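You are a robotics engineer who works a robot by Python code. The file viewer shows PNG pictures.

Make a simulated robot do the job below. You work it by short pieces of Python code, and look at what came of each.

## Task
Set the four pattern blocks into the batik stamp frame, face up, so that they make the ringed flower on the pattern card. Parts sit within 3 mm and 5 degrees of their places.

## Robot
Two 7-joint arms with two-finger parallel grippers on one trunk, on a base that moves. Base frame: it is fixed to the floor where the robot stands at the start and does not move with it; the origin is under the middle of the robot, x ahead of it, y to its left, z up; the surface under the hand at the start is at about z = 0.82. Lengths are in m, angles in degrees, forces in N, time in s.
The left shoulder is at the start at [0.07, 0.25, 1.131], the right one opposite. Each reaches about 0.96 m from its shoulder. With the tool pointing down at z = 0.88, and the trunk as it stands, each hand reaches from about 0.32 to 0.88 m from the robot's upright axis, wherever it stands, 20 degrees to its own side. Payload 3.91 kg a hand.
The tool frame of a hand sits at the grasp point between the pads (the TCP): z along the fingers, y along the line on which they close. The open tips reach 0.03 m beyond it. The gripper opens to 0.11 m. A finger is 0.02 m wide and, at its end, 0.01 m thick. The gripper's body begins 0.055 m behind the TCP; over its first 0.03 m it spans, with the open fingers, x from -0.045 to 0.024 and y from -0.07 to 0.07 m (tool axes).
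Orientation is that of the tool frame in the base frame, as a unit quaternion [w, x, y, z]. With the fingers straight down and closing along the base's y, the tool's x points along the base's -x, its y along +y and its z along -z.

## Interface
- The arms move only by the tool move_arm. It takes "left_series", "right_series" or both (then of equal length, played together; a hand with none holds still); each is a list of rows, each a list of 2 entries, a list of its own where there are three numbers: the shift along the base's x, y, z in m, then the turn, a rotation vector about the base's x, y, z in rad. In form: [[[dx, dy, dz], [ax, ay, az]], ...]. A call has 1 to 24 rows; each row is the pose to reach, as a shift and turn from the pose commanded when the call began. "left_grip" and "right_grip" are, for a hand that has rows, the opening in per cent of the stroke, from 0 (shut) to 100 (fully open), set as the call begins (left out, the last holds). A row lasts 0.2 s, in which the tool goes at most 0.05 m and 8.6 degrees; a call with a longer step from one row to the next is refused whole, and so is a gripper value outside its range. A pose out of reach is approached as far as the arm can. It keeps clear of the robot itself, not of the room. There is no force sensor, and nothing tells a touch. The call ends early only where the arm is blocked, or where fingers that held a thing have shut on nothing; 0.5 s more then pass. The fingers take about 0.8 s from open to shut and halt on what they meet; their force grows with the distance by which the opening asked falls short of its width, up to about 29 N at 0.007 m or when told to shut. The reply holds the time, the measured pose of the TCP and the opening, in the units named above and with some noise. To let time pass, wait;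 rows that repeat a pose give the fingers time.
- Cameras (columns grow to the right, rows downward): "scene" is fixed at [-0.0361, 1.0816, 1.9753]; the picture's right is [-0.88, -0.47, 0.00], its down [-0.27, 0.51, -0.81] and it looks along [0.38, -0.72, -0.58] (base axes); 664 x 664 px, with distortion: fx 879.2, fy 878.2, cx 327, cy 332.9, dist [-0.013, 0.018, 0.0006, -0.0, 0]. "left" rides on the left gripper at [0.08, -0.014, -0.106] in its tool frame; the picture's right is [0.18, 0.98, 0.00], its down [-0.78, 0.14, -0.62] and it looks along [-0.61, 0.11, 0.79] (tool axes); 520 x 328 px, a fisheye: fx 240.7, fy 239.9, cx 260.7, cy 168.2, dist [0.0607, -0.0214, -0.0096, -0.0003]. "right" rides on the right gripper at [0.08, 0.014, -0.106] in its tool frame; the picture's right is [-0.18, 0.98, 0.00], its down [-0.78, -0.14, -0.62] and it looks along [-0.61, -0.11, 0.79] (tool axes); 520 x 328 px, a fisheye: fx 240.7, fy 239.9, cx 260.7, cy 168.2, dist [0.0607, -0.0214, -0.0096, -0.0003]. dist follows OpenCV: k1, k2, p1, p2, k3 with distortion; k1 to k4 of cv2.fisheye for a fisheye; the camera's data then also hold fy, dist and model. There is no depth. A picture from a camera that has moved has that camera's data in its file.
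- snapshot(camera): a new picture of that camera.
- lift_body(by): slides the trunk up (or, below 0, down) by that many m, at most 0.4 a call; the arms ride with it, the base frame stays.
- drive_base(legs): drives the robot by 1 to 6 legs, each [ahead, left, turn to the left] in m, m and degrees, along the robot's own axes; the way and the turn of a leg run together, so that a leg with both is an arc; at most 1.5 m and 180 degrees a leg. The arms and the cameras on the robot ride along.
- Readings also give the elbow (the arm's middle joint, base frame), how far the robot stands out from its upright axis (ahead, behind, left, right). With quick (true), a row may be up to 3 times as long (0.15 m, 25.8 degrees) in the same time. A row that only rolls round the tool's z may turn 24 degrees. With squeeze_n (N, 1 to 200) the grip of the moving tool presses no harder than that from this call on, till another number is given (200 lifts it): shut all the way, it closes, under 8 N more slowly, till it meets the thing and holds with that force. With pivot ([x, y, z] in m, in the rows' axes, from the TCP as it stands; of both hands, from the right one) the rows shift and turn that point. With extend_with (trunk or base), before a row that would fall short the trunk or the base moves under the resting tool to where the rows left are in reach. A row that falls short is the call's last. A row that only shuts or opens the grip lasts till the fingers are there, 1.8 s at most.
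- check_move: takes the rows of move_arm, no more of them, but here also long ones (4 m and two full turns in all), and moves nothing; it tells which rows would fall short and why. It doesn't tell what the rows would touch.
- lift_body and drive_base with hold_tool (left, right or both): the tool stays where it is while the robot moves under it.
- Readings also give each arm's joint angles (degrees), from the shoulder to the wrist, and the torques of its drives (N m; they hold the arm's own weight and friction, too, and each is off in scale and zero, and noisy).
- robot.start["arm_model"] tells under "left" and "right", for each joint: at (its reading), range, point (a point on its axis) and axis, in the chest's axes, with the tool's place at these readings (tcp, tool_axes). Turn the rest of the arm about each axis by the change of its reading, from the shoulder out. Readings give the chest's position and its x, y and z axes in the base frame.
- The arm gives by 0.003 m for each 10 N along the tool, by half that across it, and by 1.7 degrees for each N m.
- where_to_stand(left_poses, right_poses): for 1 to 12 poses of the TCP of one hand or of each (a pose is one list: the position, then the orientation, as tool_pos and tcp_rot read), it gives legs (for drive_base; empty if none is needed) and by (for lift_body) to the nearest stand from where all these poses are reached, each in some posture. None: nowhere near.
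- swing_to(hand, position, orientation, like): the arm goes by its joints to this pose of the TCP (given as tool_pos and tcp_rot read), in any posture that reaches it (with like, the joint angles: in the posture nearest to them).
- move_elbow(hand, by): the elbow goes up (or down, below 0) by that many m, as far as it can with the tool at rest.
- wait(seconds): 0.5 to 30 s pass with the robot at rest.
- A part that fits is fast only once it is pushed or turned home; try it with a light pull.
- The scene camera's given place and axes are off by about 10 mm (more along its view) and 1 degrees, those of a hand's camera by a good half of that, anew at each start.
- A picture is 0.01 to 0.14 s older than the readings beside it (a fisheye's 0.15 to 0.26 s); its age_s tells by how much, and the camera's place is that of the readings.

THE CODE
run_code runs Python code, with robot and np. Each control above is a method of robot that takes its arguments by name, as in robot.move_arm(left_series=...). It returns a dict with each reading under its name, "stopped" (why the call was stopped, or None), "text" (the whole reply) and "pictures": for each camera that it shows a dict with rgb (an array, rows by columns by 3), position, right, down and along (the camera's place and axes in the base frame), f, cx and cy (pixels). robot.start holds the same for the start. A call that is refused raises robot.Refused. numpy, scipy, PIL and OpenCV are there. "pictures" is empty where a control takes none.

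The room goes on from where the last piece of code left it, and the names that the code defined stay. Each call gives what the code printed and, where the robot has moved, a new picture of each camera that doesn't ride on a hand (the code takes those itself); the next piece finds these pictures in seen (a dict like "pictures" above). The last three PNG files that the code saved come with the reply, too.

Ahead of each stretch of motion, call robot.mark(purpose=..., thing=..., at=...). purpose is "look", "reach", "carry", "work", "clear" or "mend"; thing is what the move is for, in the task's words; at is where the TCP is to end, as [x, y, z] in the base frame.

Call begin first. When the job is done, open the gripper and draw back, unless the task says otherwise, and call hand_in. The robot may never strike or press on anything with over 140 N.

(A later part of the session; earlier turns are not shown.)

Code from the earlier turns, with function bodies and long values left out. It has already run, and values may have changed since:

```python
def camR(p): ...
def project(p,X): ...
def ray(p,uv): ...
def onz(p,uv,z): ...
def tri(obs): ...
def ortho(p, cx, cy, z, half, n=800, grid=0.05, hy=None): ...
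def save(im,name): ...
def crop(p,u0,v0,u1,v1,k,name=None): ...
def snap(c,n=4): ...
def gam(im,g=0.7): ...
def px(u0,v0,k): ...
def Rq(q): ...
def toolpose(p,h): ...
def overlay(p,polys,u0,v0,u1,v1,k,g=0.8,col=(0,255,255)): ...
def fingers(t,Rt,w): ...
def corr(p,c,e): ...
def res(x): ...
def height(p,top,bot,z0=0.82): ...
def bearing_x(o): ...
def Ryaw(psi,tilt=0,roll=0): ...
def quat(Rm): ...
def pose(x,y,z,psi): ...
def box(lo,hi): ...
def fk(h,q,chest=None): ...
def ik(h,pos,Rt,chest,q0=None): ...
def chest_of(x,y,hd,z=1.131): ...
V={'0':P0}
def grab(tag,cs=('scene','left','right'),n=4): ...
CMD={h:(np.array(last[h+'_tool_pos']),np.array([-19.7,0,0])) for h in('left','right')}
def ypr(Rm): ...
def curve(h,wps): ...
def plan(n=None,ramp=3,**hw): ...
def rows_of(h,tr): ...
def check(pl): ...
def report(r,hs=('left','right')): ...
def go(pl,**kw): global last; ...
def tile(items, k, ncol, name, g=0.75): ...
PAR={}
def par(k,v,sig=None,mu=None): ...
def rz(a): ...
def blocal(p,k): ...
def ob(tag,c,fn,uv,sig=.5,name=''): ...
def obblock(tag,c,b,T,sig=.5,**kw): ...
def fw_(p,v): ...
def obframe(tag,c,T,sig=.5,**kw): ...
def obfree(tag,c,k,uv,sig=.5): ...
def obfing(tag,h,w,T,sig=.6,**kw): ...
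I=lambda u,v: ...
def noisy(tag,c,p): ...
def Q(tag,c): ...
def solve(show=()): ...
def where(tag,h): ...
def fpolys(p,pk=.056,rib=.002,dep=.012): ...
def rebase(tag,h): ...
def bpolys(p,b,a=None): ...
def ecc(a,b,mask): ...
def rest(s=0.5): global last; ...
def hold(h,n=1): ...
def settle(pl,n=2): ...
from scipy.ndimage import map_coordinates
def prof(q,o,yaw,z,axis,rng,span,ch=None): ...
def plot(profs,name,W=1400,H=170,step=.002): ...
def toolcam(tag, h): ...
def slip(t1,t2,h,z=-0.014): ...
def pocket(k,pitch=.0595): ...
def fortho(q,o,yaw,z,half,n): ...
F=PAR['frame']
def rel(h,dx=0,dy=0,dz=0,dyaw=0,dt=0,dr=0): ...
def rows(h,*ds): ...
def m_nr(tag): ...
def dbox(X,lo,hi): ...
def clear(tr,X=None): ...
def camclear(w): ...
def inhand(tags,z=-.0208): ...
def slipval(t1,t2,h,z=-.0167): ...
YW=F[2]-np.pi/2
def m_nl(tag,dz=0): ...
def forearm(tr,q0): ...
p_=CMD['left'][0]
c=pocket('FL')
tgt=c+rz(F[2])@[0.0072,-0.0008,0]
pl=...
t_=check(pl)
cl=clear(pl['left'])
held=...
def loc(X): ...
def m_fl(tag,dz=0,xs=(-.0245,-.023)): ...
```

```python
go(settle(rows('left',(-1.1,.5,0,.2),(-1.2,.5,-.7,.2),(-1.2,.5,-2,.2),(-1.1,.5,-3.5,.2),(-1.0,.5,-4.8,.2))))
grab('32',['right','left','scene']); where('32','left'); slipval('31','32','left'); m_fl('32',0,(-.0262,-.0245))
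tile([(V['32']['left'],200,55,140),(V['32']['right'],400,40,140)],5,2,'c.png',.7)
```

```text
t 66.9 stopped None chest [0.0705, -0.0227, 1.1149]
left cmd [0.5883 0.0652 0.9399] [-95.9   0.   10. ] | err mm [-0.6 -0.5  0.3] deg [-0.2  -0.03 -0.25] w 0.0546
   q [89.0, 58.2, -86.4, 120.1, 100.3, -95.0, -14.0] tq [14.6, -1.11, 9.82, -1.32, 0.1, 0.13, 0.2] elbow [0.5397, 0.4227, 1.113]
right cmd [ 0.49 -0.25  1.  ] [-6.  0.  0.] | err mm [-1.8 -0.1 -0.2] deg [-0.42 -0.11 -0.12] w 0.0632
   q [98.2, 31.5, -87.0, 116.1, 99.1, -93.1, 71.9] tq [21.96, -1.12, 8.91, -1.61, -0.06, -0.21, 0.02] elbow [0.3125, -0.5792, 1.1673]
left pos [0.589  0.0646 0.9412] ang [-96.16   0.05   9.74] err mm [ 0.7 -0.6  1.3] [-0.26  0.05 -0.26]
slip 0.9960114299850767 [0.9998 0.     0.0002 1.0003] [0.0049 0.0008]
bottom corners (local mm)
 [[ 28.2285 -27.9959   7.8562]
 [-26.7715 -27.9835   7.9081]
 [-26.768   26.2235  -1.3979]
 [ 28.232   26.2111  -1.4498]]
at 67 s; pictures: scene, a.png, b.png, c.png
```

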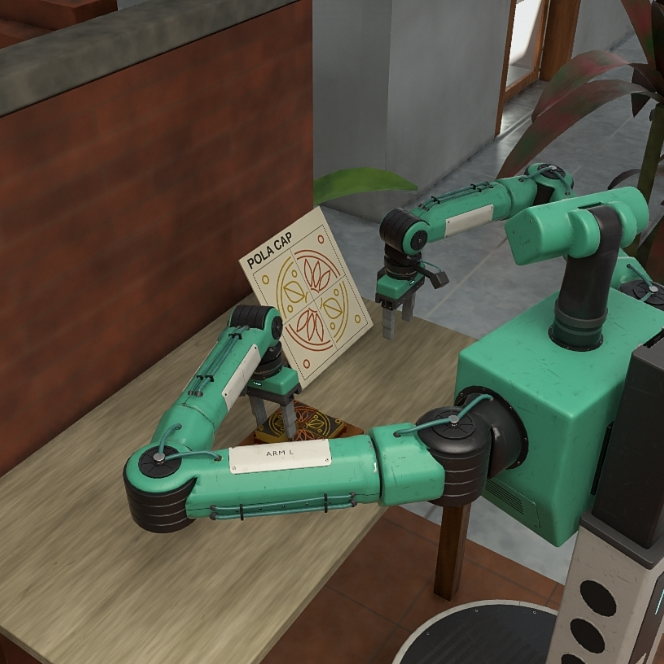

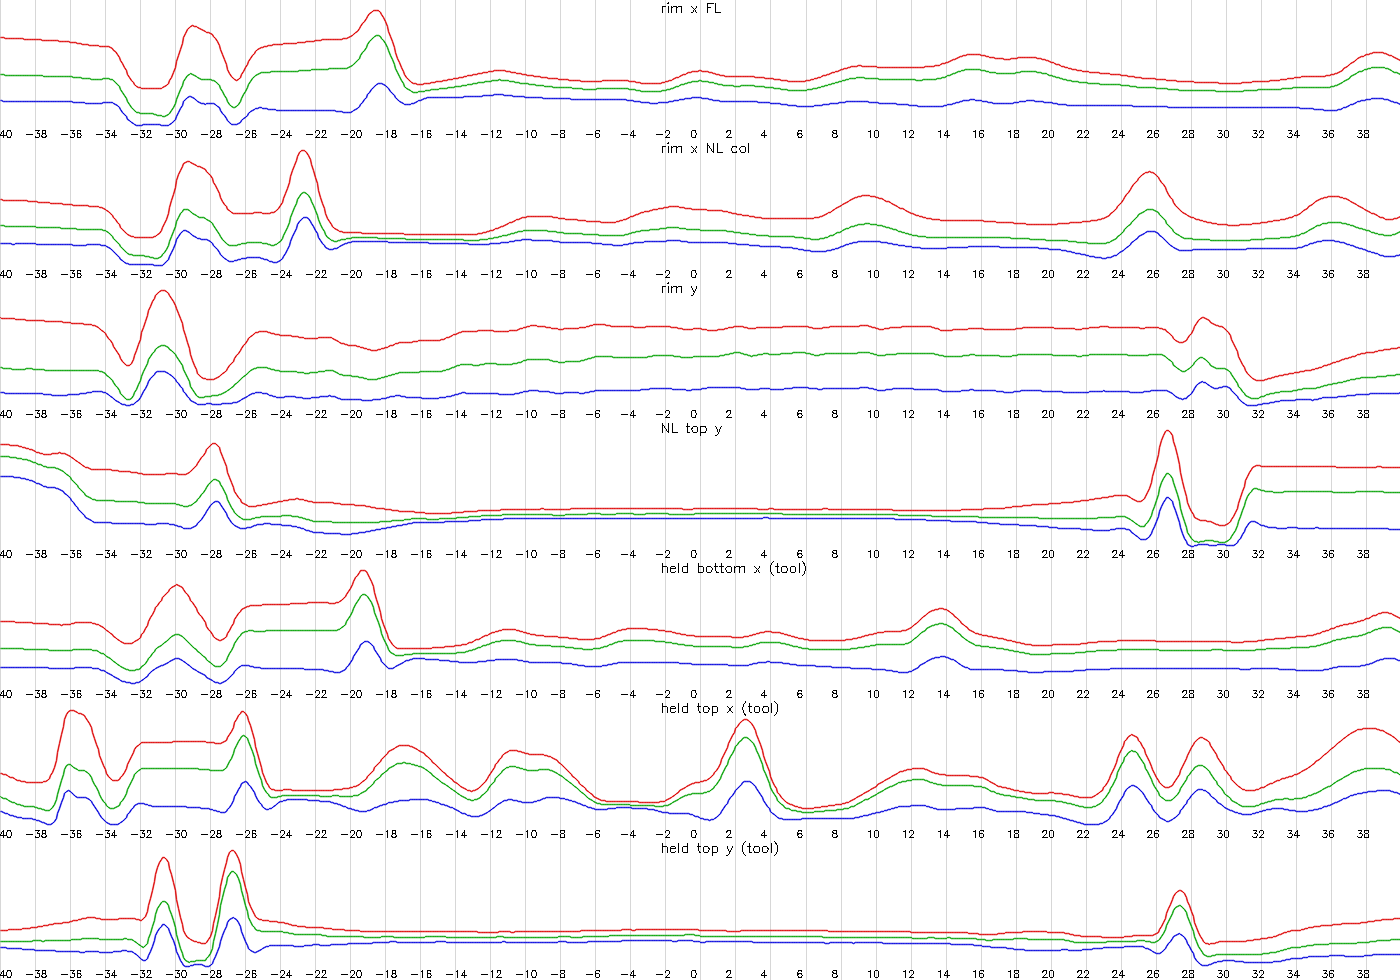

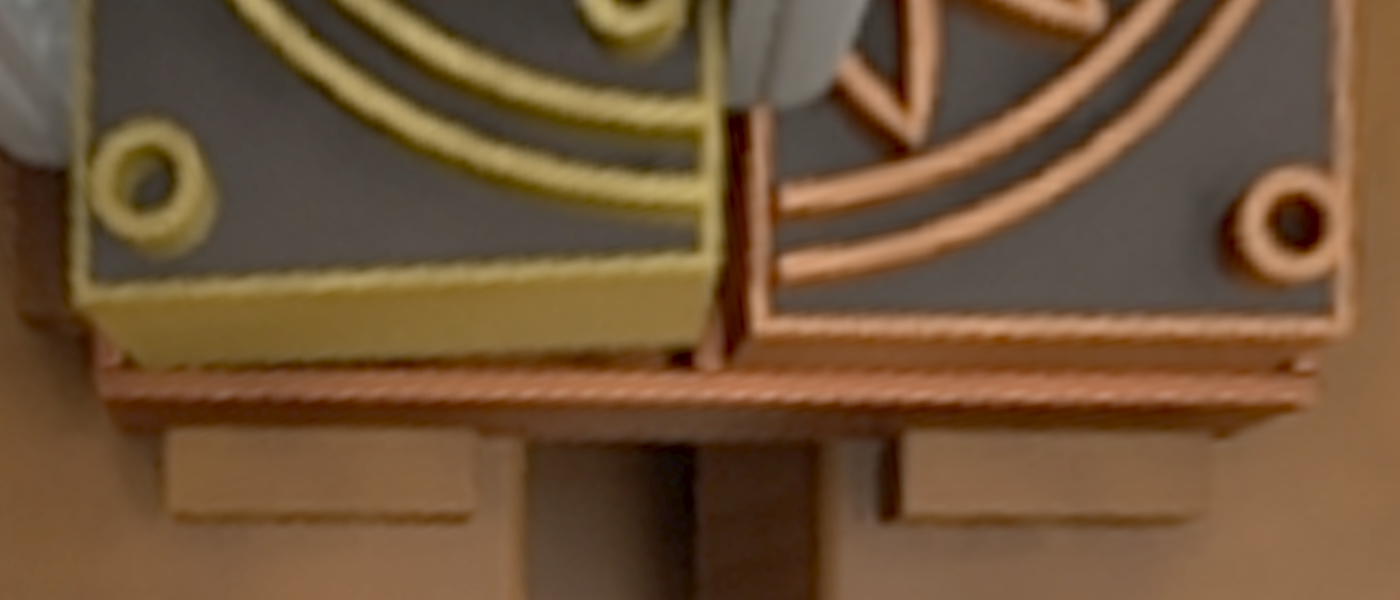

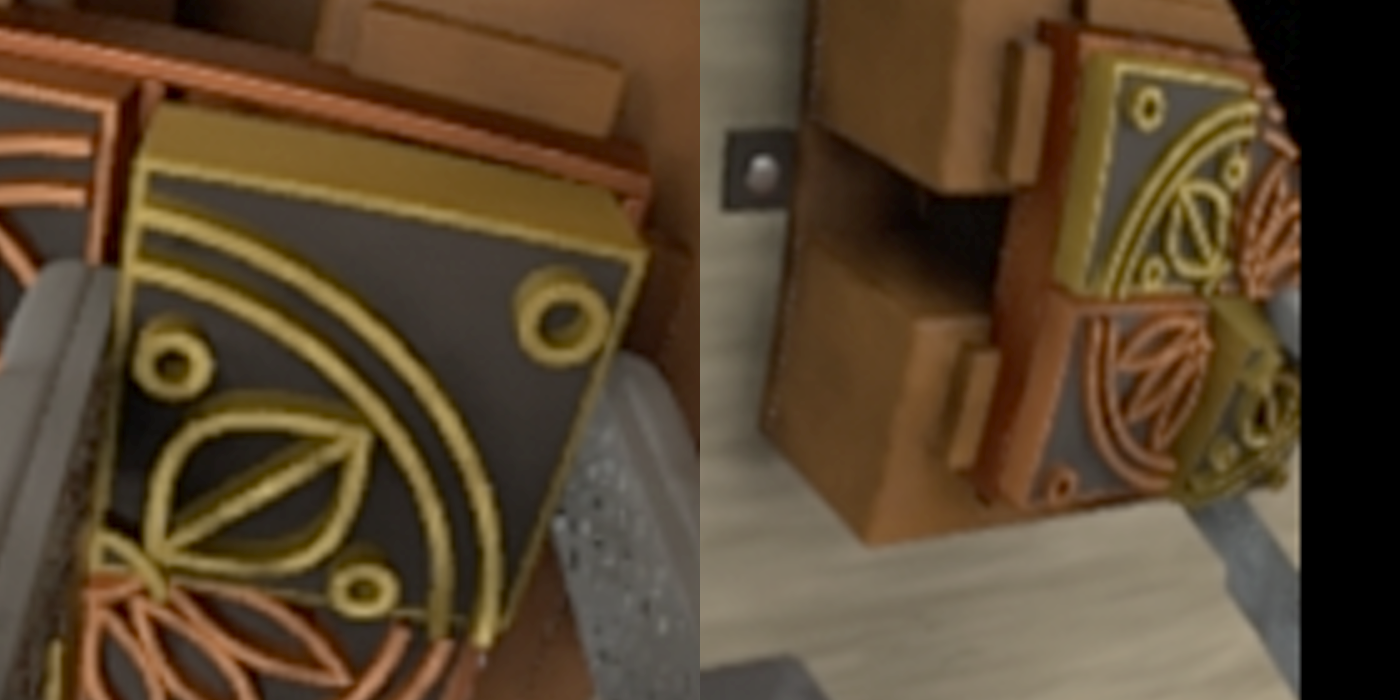

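```python
go(settle(rows('left',(.4,-.1,-.8),(.7,-.2,-1.5))))
grab('33',['right','left']); where('33','left'); slipval('32','33','left'); m_fl('33',0,(-.0262,-.0245))
```

```text
t 67.9 stopped None chest [0.0702, -0.0227, 1.1149]
left cmd [0.589  0.065  0.9384] [-95.9   0.   10. ] | err mm [-1.1 -0.3  0.5] deg [-0.18 -0.22  0.22] w 0.0546
   q [88.8, 58.2, -86.4, 119.8, 100.4, -94.9, -14.3] tq [13.81, -1.77, 9.46, -1.57, -0.19, 0.29, 0.14] elbow [0.5395, 0.4246, 1.1135]
right cmd [ 0.49 -0.25  1.  ] [-6.  0.  0.] | err mm [-1.9 -0.2 -0.2] deg [-0.42 -0.22 -0.13] w 0.0632
   q [98.2, 31.5, -87.0, 116.1, 99.1, -93.1, 71.8] tq [22.39, -0.6, 9.26, -1.34, -0.06, -0.11, -0.05] elbow [0.3132, -0.5788, 1.1679]
left pos [0.5895 0.0662 0.9383] ang [-95.99   0.06  10.07] err mm [ 0.6  1.3 -0.1] [-0.09  0.06  0.07]
slip 0.9987084924560873 [ 1.0002 -0.0008  0.0004  0.9997] [-0.0088 -0.0047]
bottom corners (local mm)
 [[ 26.6317 -27.7779   5.1587]
 [-28.3681 -27.9215   5.2168]
 [-28.5195  26.2308  -4.4012]
 [ 26.4802  26.3743  -4.4594]]
at 68 s; pictures: scene, a.png, b.png
```

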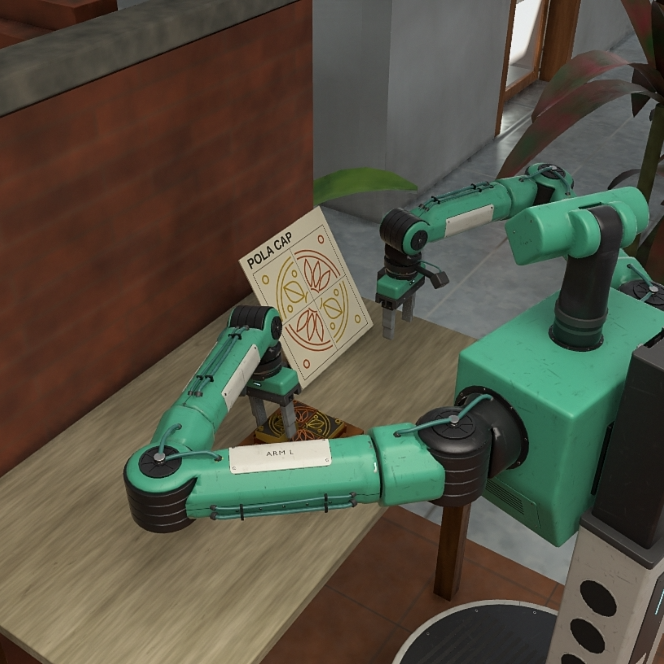

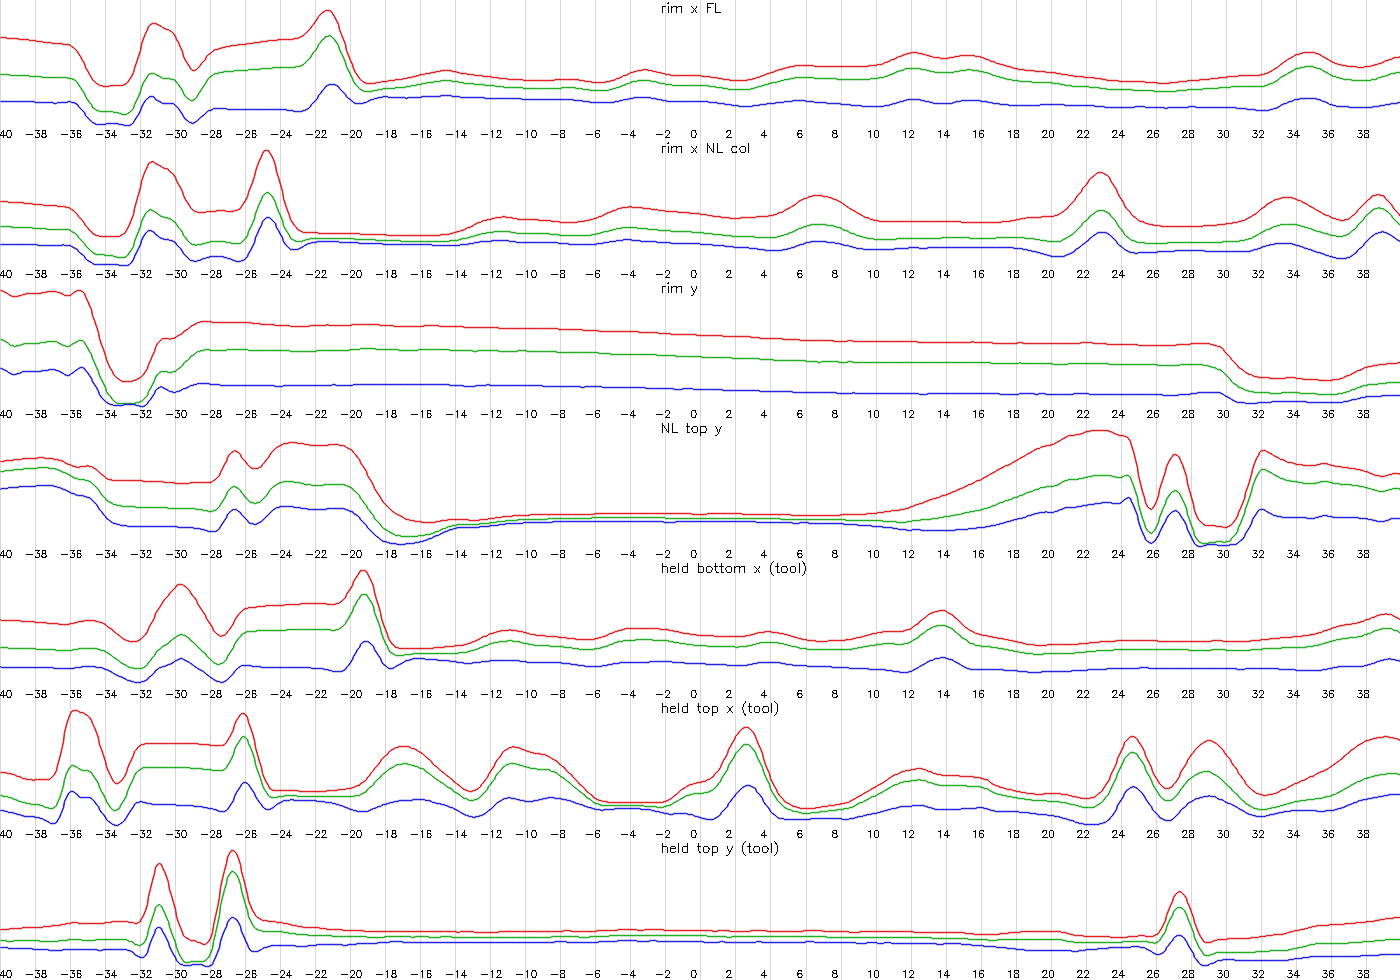

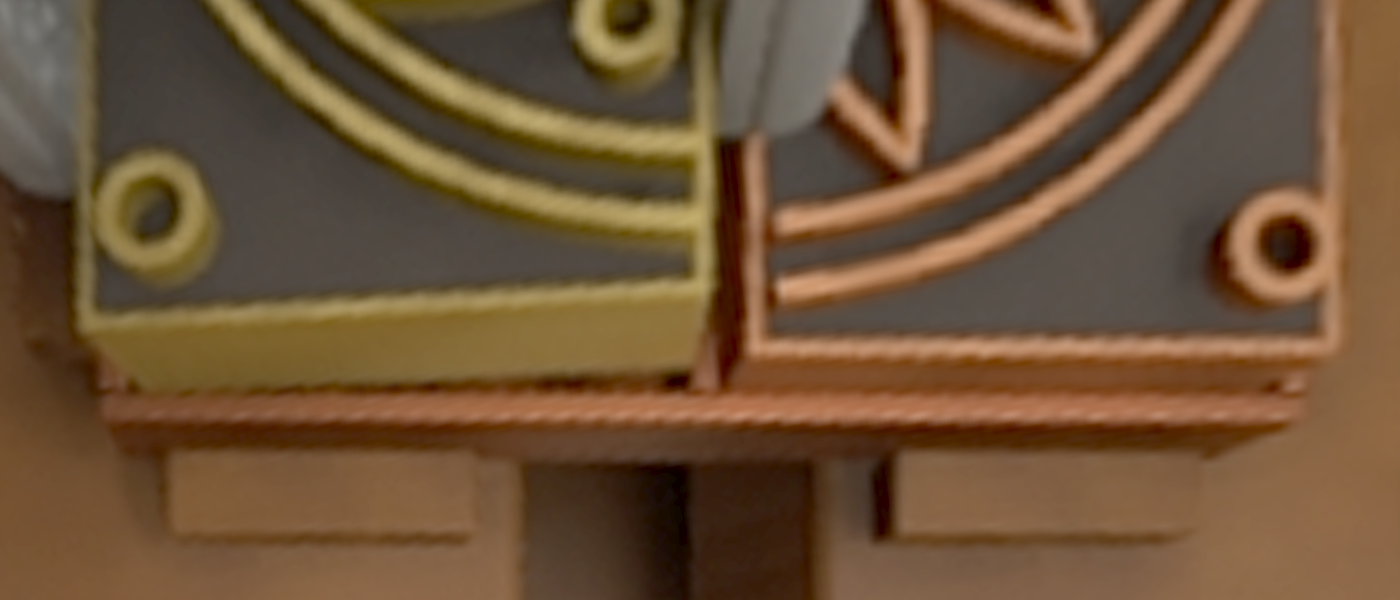

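```python
robot.mark(purpose='clear',thing='last yellow pattern block',at=[0.56,0.17,1.02])
go(rows('left',(.4,0,.4),(.6,0,.7),(.6,0,.7),(.6,0,.7)),left_grip=58)
grab('34'); where('34','left')
tile([(V['34']['left'],135,35,210),(V['34']['right'],330,0,210)],4,2,'c.png',.7)
save(gam(fortho(Q('34','left'),F,YW,F[3]+.0098,.075,900),.7),'b.png')
```

```text
t 69.1 stopped None chest [0.0704, -0.0227, 1.1148]
left cmd [0.5896 0.0649 0.9391] [-95.9   0.   10. ] | err mm [0.  0.1 0.3] deg [-0.16 -0.44 -0.19] w 0.0633
   q [88.8, 58.2, -86.3, 119.9, 100.2, -94.7, -14.2] tq [14.72, -1.07, 9.72, -1.1, -0.02, 0.15, 0.28] elbow [0.5395, 0.4246, 1.1135]
right cmd [ 0.49 -0.25  1.  ] [-6.  0.  0.] | err mm [-1.8 -0.2 -0.2] deg [-0.42 -0.22 -0.13] w 0.0632
   q [98.2, 31.5, -87.0, 116.1, 99.1, -93.1, 71.9] tq [23.1, -1.46, 9.85, -1.28, -0.03, -0.1, 0.0] elbow [0.3118, -0.5784, 1.1666]
left pos [0.589  0.0637 0.9388] ang [-96.17  -0.33   9.79] err mm [-0.5 -1.2 -0.3] [-0.27 -0.33 -0.21]
at 69 s; pictures: scene, c.png, b.png
```

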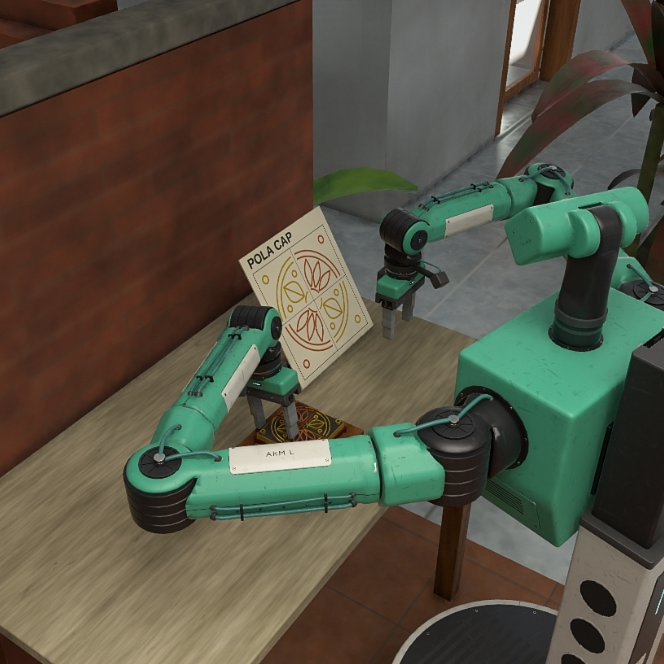

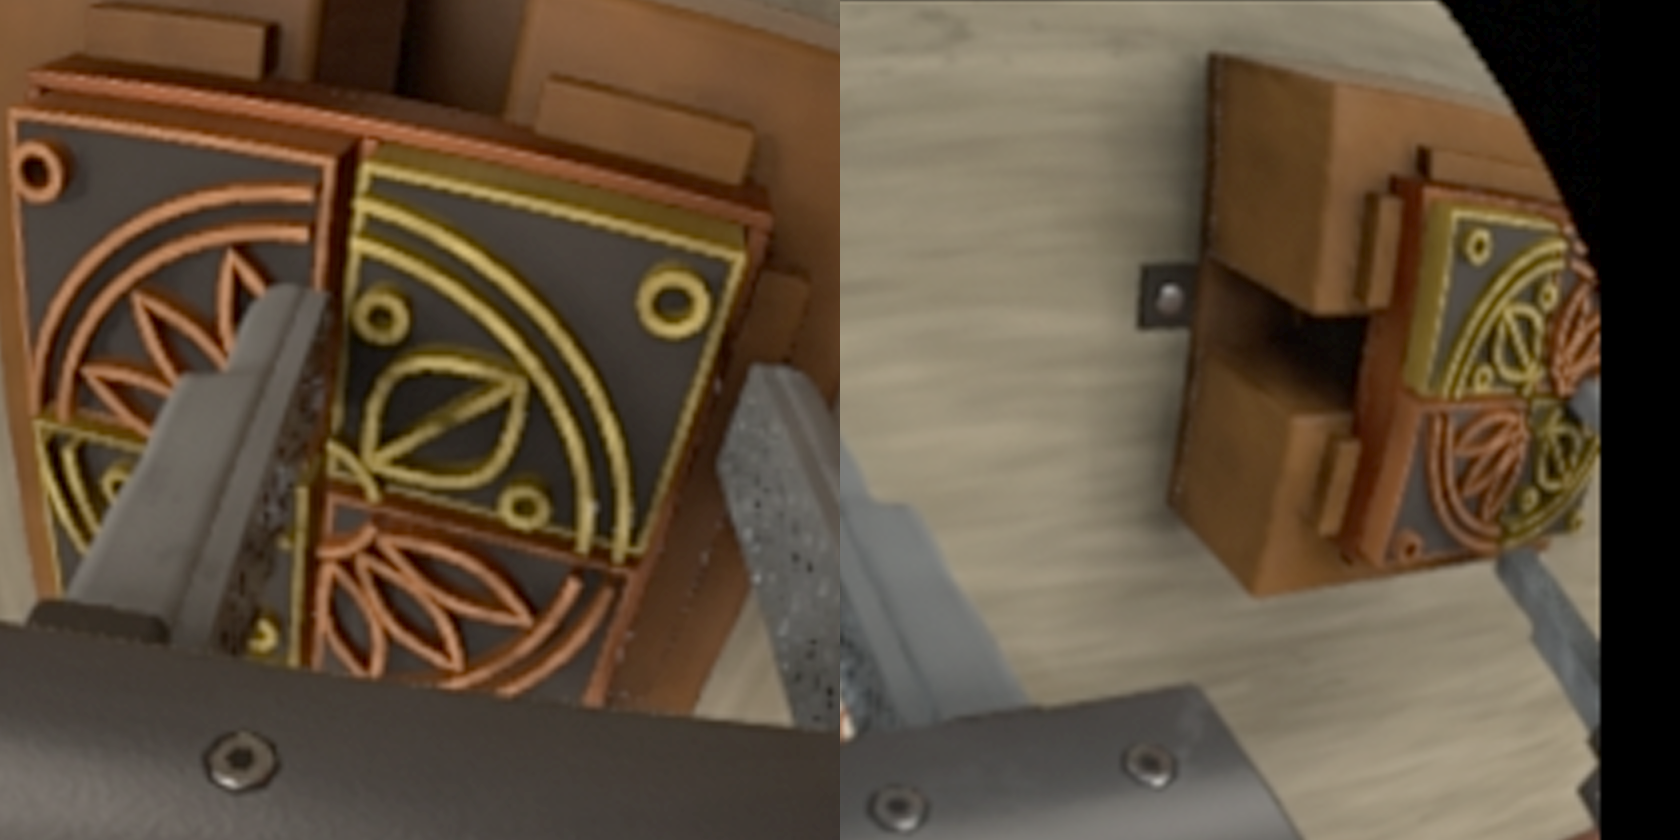

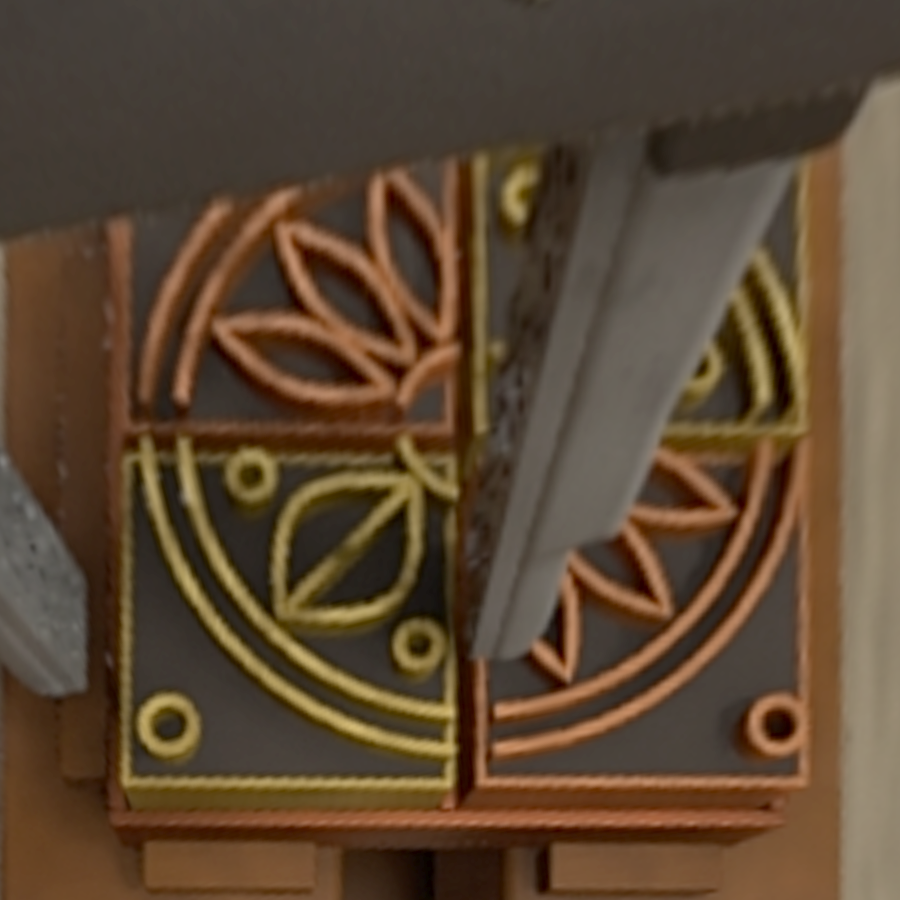

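```python
p_=CMD['left'][0]
robot.mark(purpose='clear',thing='batik stamp frame',at=[0.57,0.10,1.06])
pl=settle(plan(n=8,left=[(p_[0]+.005,p_[1],1.0,-96,0,7),(0.57,0.10,1.06,-96,0,0)]))
t_=check(pl); print(t_)
if t_.startswith('every'):
    go(pl,left_grip=100)
    grab('35'); q=Q('35','left'); zt_=F[3]+.0098
    save(gam(fortho(q,F,F[2],zt_,.08,960),.75),'b.png')
    save(np.hstack([gam(crop(V['35']['scene'],240,370,380,510,5),.7),gam(crop(V['35']['right'],400,20,520,160,5),.7)]),'c.png')
    # each block against its like, turned half round the frame's centre
    m=np.zeros((400,400),np.uint8); m[80:320,80:320]=1
    for a_,b_ in(('FL','NR'),('NL','FR')):
        A=fortho(q,pocket(a_),F[2],zt_+.003,.04,400); B_=fortho(q,pocket(b_),F[2]+np.pi,zt_+.003,.04,400)
        cc,W=ecc(A,B_,m); print(a_,b_,round(cc,2),W[:,:2].ravel(),(W@[200,200,1]-200)*.2)
    save(np.hstack([gam(fortho(Q('35',c_),F,F[2],zt_,.08,640),.7) for c_ in('scene','right')]),'a.png')
```

```text
every row is in reach
t 71.2 stopped None chest [0.0704, -0.0219, 1.1178]
left cmd [0.57 0.1  1.06] [-96.   0.   0.] | err mm [-0.1 -1.7 -0.9] deg [-0.16 -0.16 -0.01] w 0.1096
   q [100.4, 63.5, -78.3, 126.1, 106.5, -103.6, -11.3] tq [12.23, -4.01, 8.46, -3.6, -0.11, 0.1, 0.27] elbow [0.5175, 0.456, 1.1584]
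right cmd [ 0.49 -0.25  1.  ] [-6.  0.  0.] | err mm [-1.6 -0.2 -0.1] deg [-0.42 -0.22 -0.13] w 0.0632
   q [98.0, 31.5, -87.2, 116.2, 98.8, -92.9, 71.8] tq [22.9, -1.51, 9.14, -0.51, -0.07, -0.04, 0.04] elbow [0.3114, -0.5794, 1.169]
FL NR 0.91 [ 0.9876 -0.0072  0.0044  1.0002] [-0.666  -2.0094]
NL FR 0.91 [ 0.9953 -0.0044  0.0023  1.0026] [-0.9432 -2.1642]
at 71 s; pictures: scene, b.png, c.png, a.png
```

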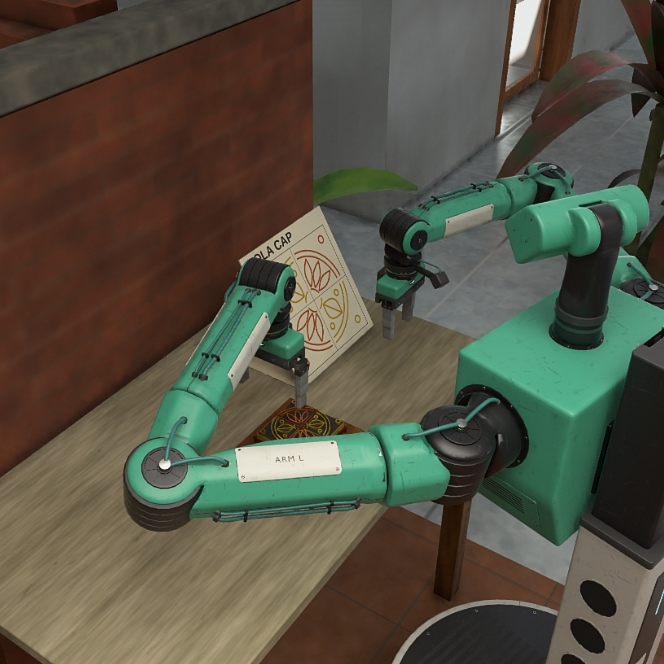

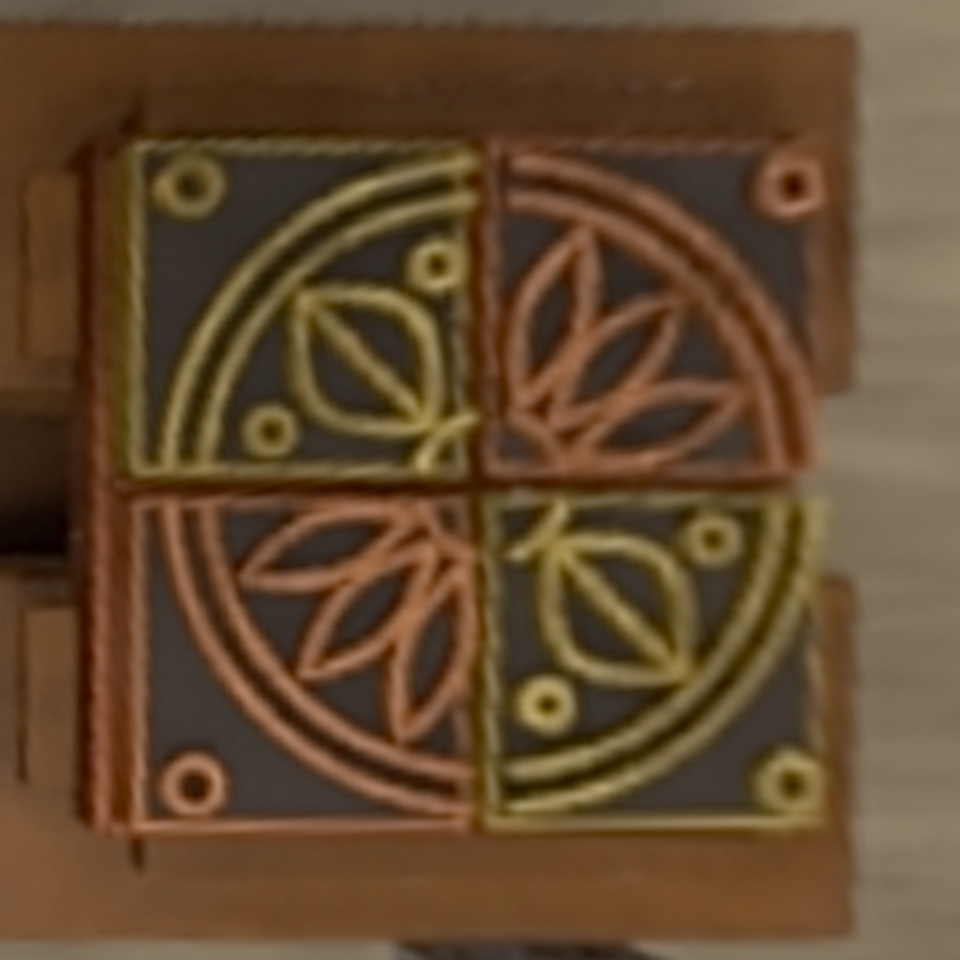

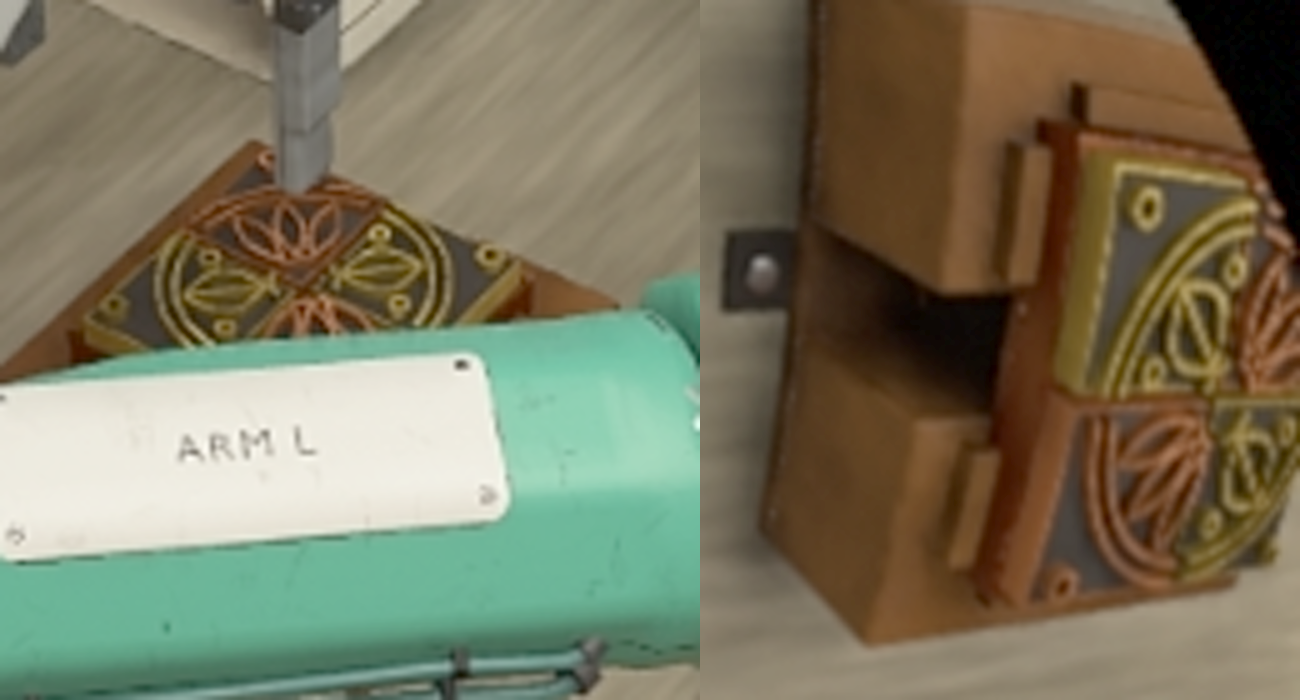

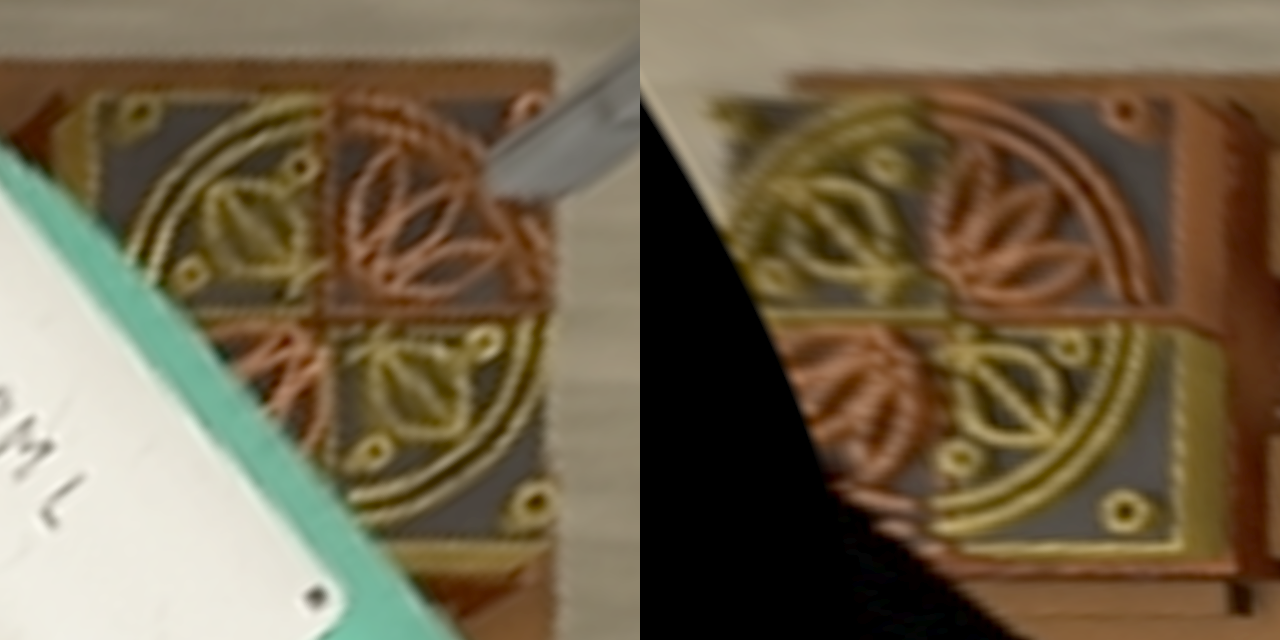

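```python
def vprof(q,A,B_,z0,rng=(-.02,.03)):
    s=np.arange(*rng,.0001); X=np.linspace(A,B_,50)[:,None,:]*[1,1,0]+np.c_[0*s,0*s,s+z0][None]
    uv=project(q,X); return s,np.stack([map_coordinates(q['rgb'][...,i].astype(float),[uv[...,1],uv[...,0]],order=3).mean(0) for i in range(3)],1)
fw2=lambda x,y:fw_(PAR,np.array([x,y,0]))
y2=lambda x,y:rz(np.radians(51.9))@[x,y,0]+[0.8935,-0.1045,0]
t,Rt=Q('17','left')['tool']; t2,Rt2=Q('10','right')['tool']
plot([('Y2 side on table',vprof(Q('21','left'),y2(-.0275,-.02),y2(-.0275,.02),.8204)),
('Y1 held side',vprof(Q('17','right'),t+Rt@[.024,-.0275,.03],t+Rt@[.016,-.0275,.03],t[2]-.0393)),
('R2 held side',vprof(Q('10','left'),t2+Rt2@[-.0265,.025,.03],t2+Rt2@[-.0265,.012,.03],t2[2]-.0366)),
('mid rib face (right cam)',vprof(Q('14','right'),fw2(-.05,-.00135),fw2(-.012,-.00135),F[3])),
('mid rib face (left cam)',vprof(Q('4','left'),fw2(.00135,.01),fw2(.00135,.045),F[3])),
('NR seated side',vprof(Q('35','right'),fw2(-.05,-.0572),fw2(-.012,-.0572),F[3])),
('FR seated side',vprof(Q('35','right'),fw2(.05,-.0572),fw2(.012,-.0572),F[3]))],'a.png',H=150,step=.001)
```

```text
at 71 s; pictures: a.png
```

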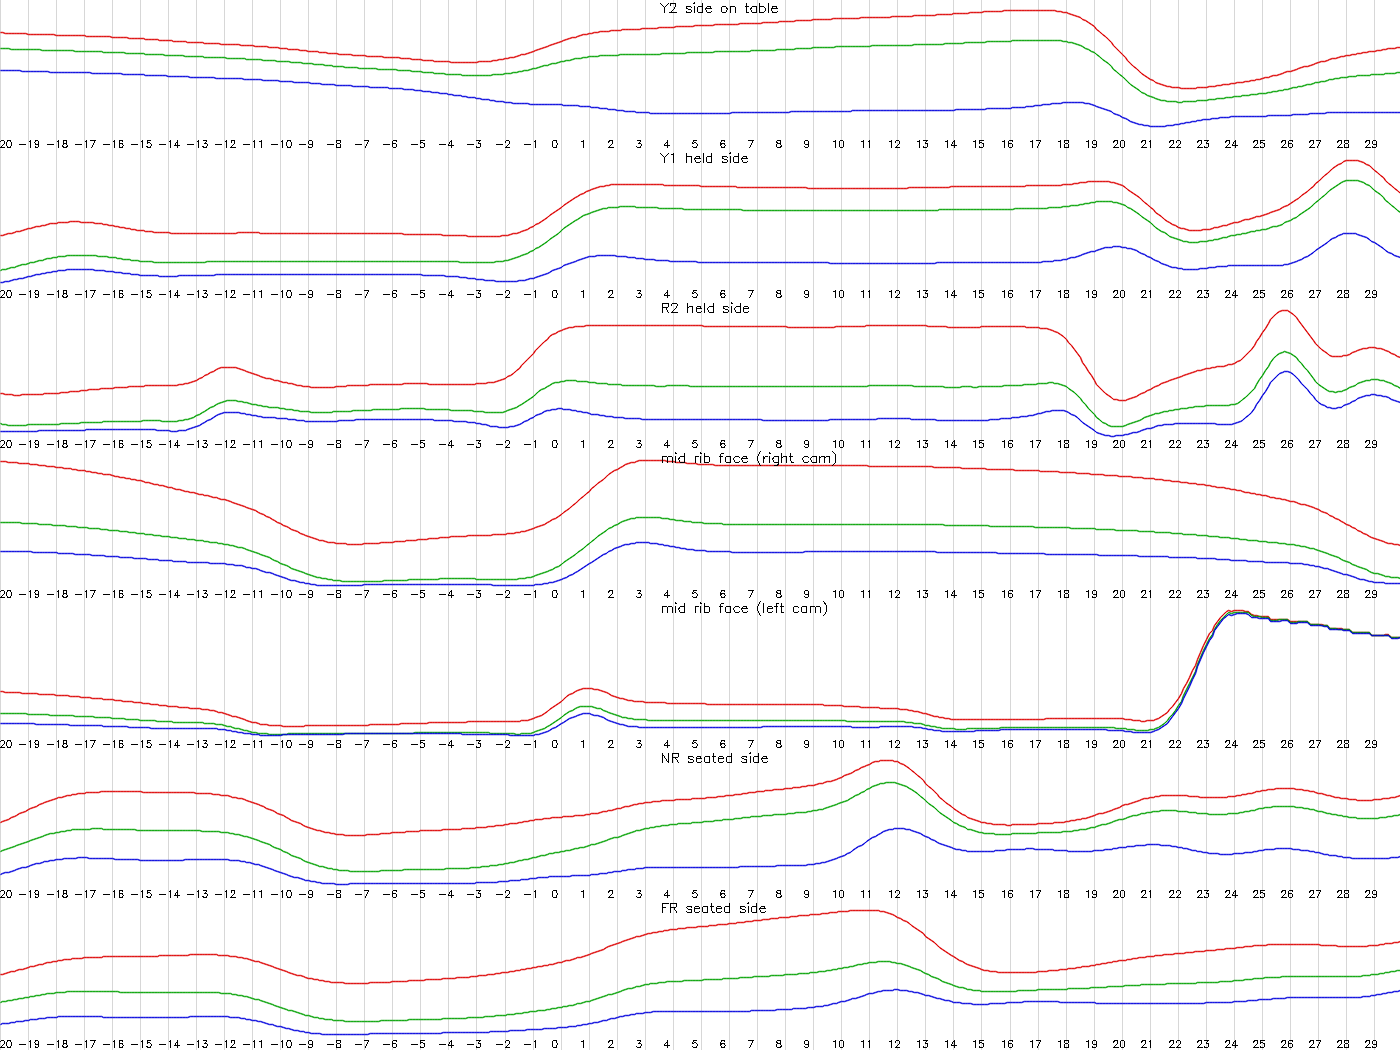

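```python
plot([(f'view {tg} +y face',vprof(Q(tg,'left'),fw2(.046,-.00225),fw2(.053,-.00225),F[3],(-.02,.035))) for tg in('10','11','12','13')]+
     [(f'view {tg} +x face',vprof(Q(tg,'left'),fw2(.0572,-.005),fw2(.0572,-.012),F[3],(-.02,.035))) for tg in('10','11','12','13')],'a.png',H=130,step=.001)
plot([(f'view {tg} NR -y face',vprof(Q(tg,'right'),fw2(-.052,-.0572),fw2(-.046,-.0572),F[3],(-.02,.04))) for tg in('14','17','18','19','20','28','35')],'b.png',H=130,step=.001)
tile([(V[tg]['left'],15,190,70) for tg in('10','11','12','13')],9,2,'c.png',.5)
```

```text
at 71 s; pictures: a.png, b.png, c.png
```

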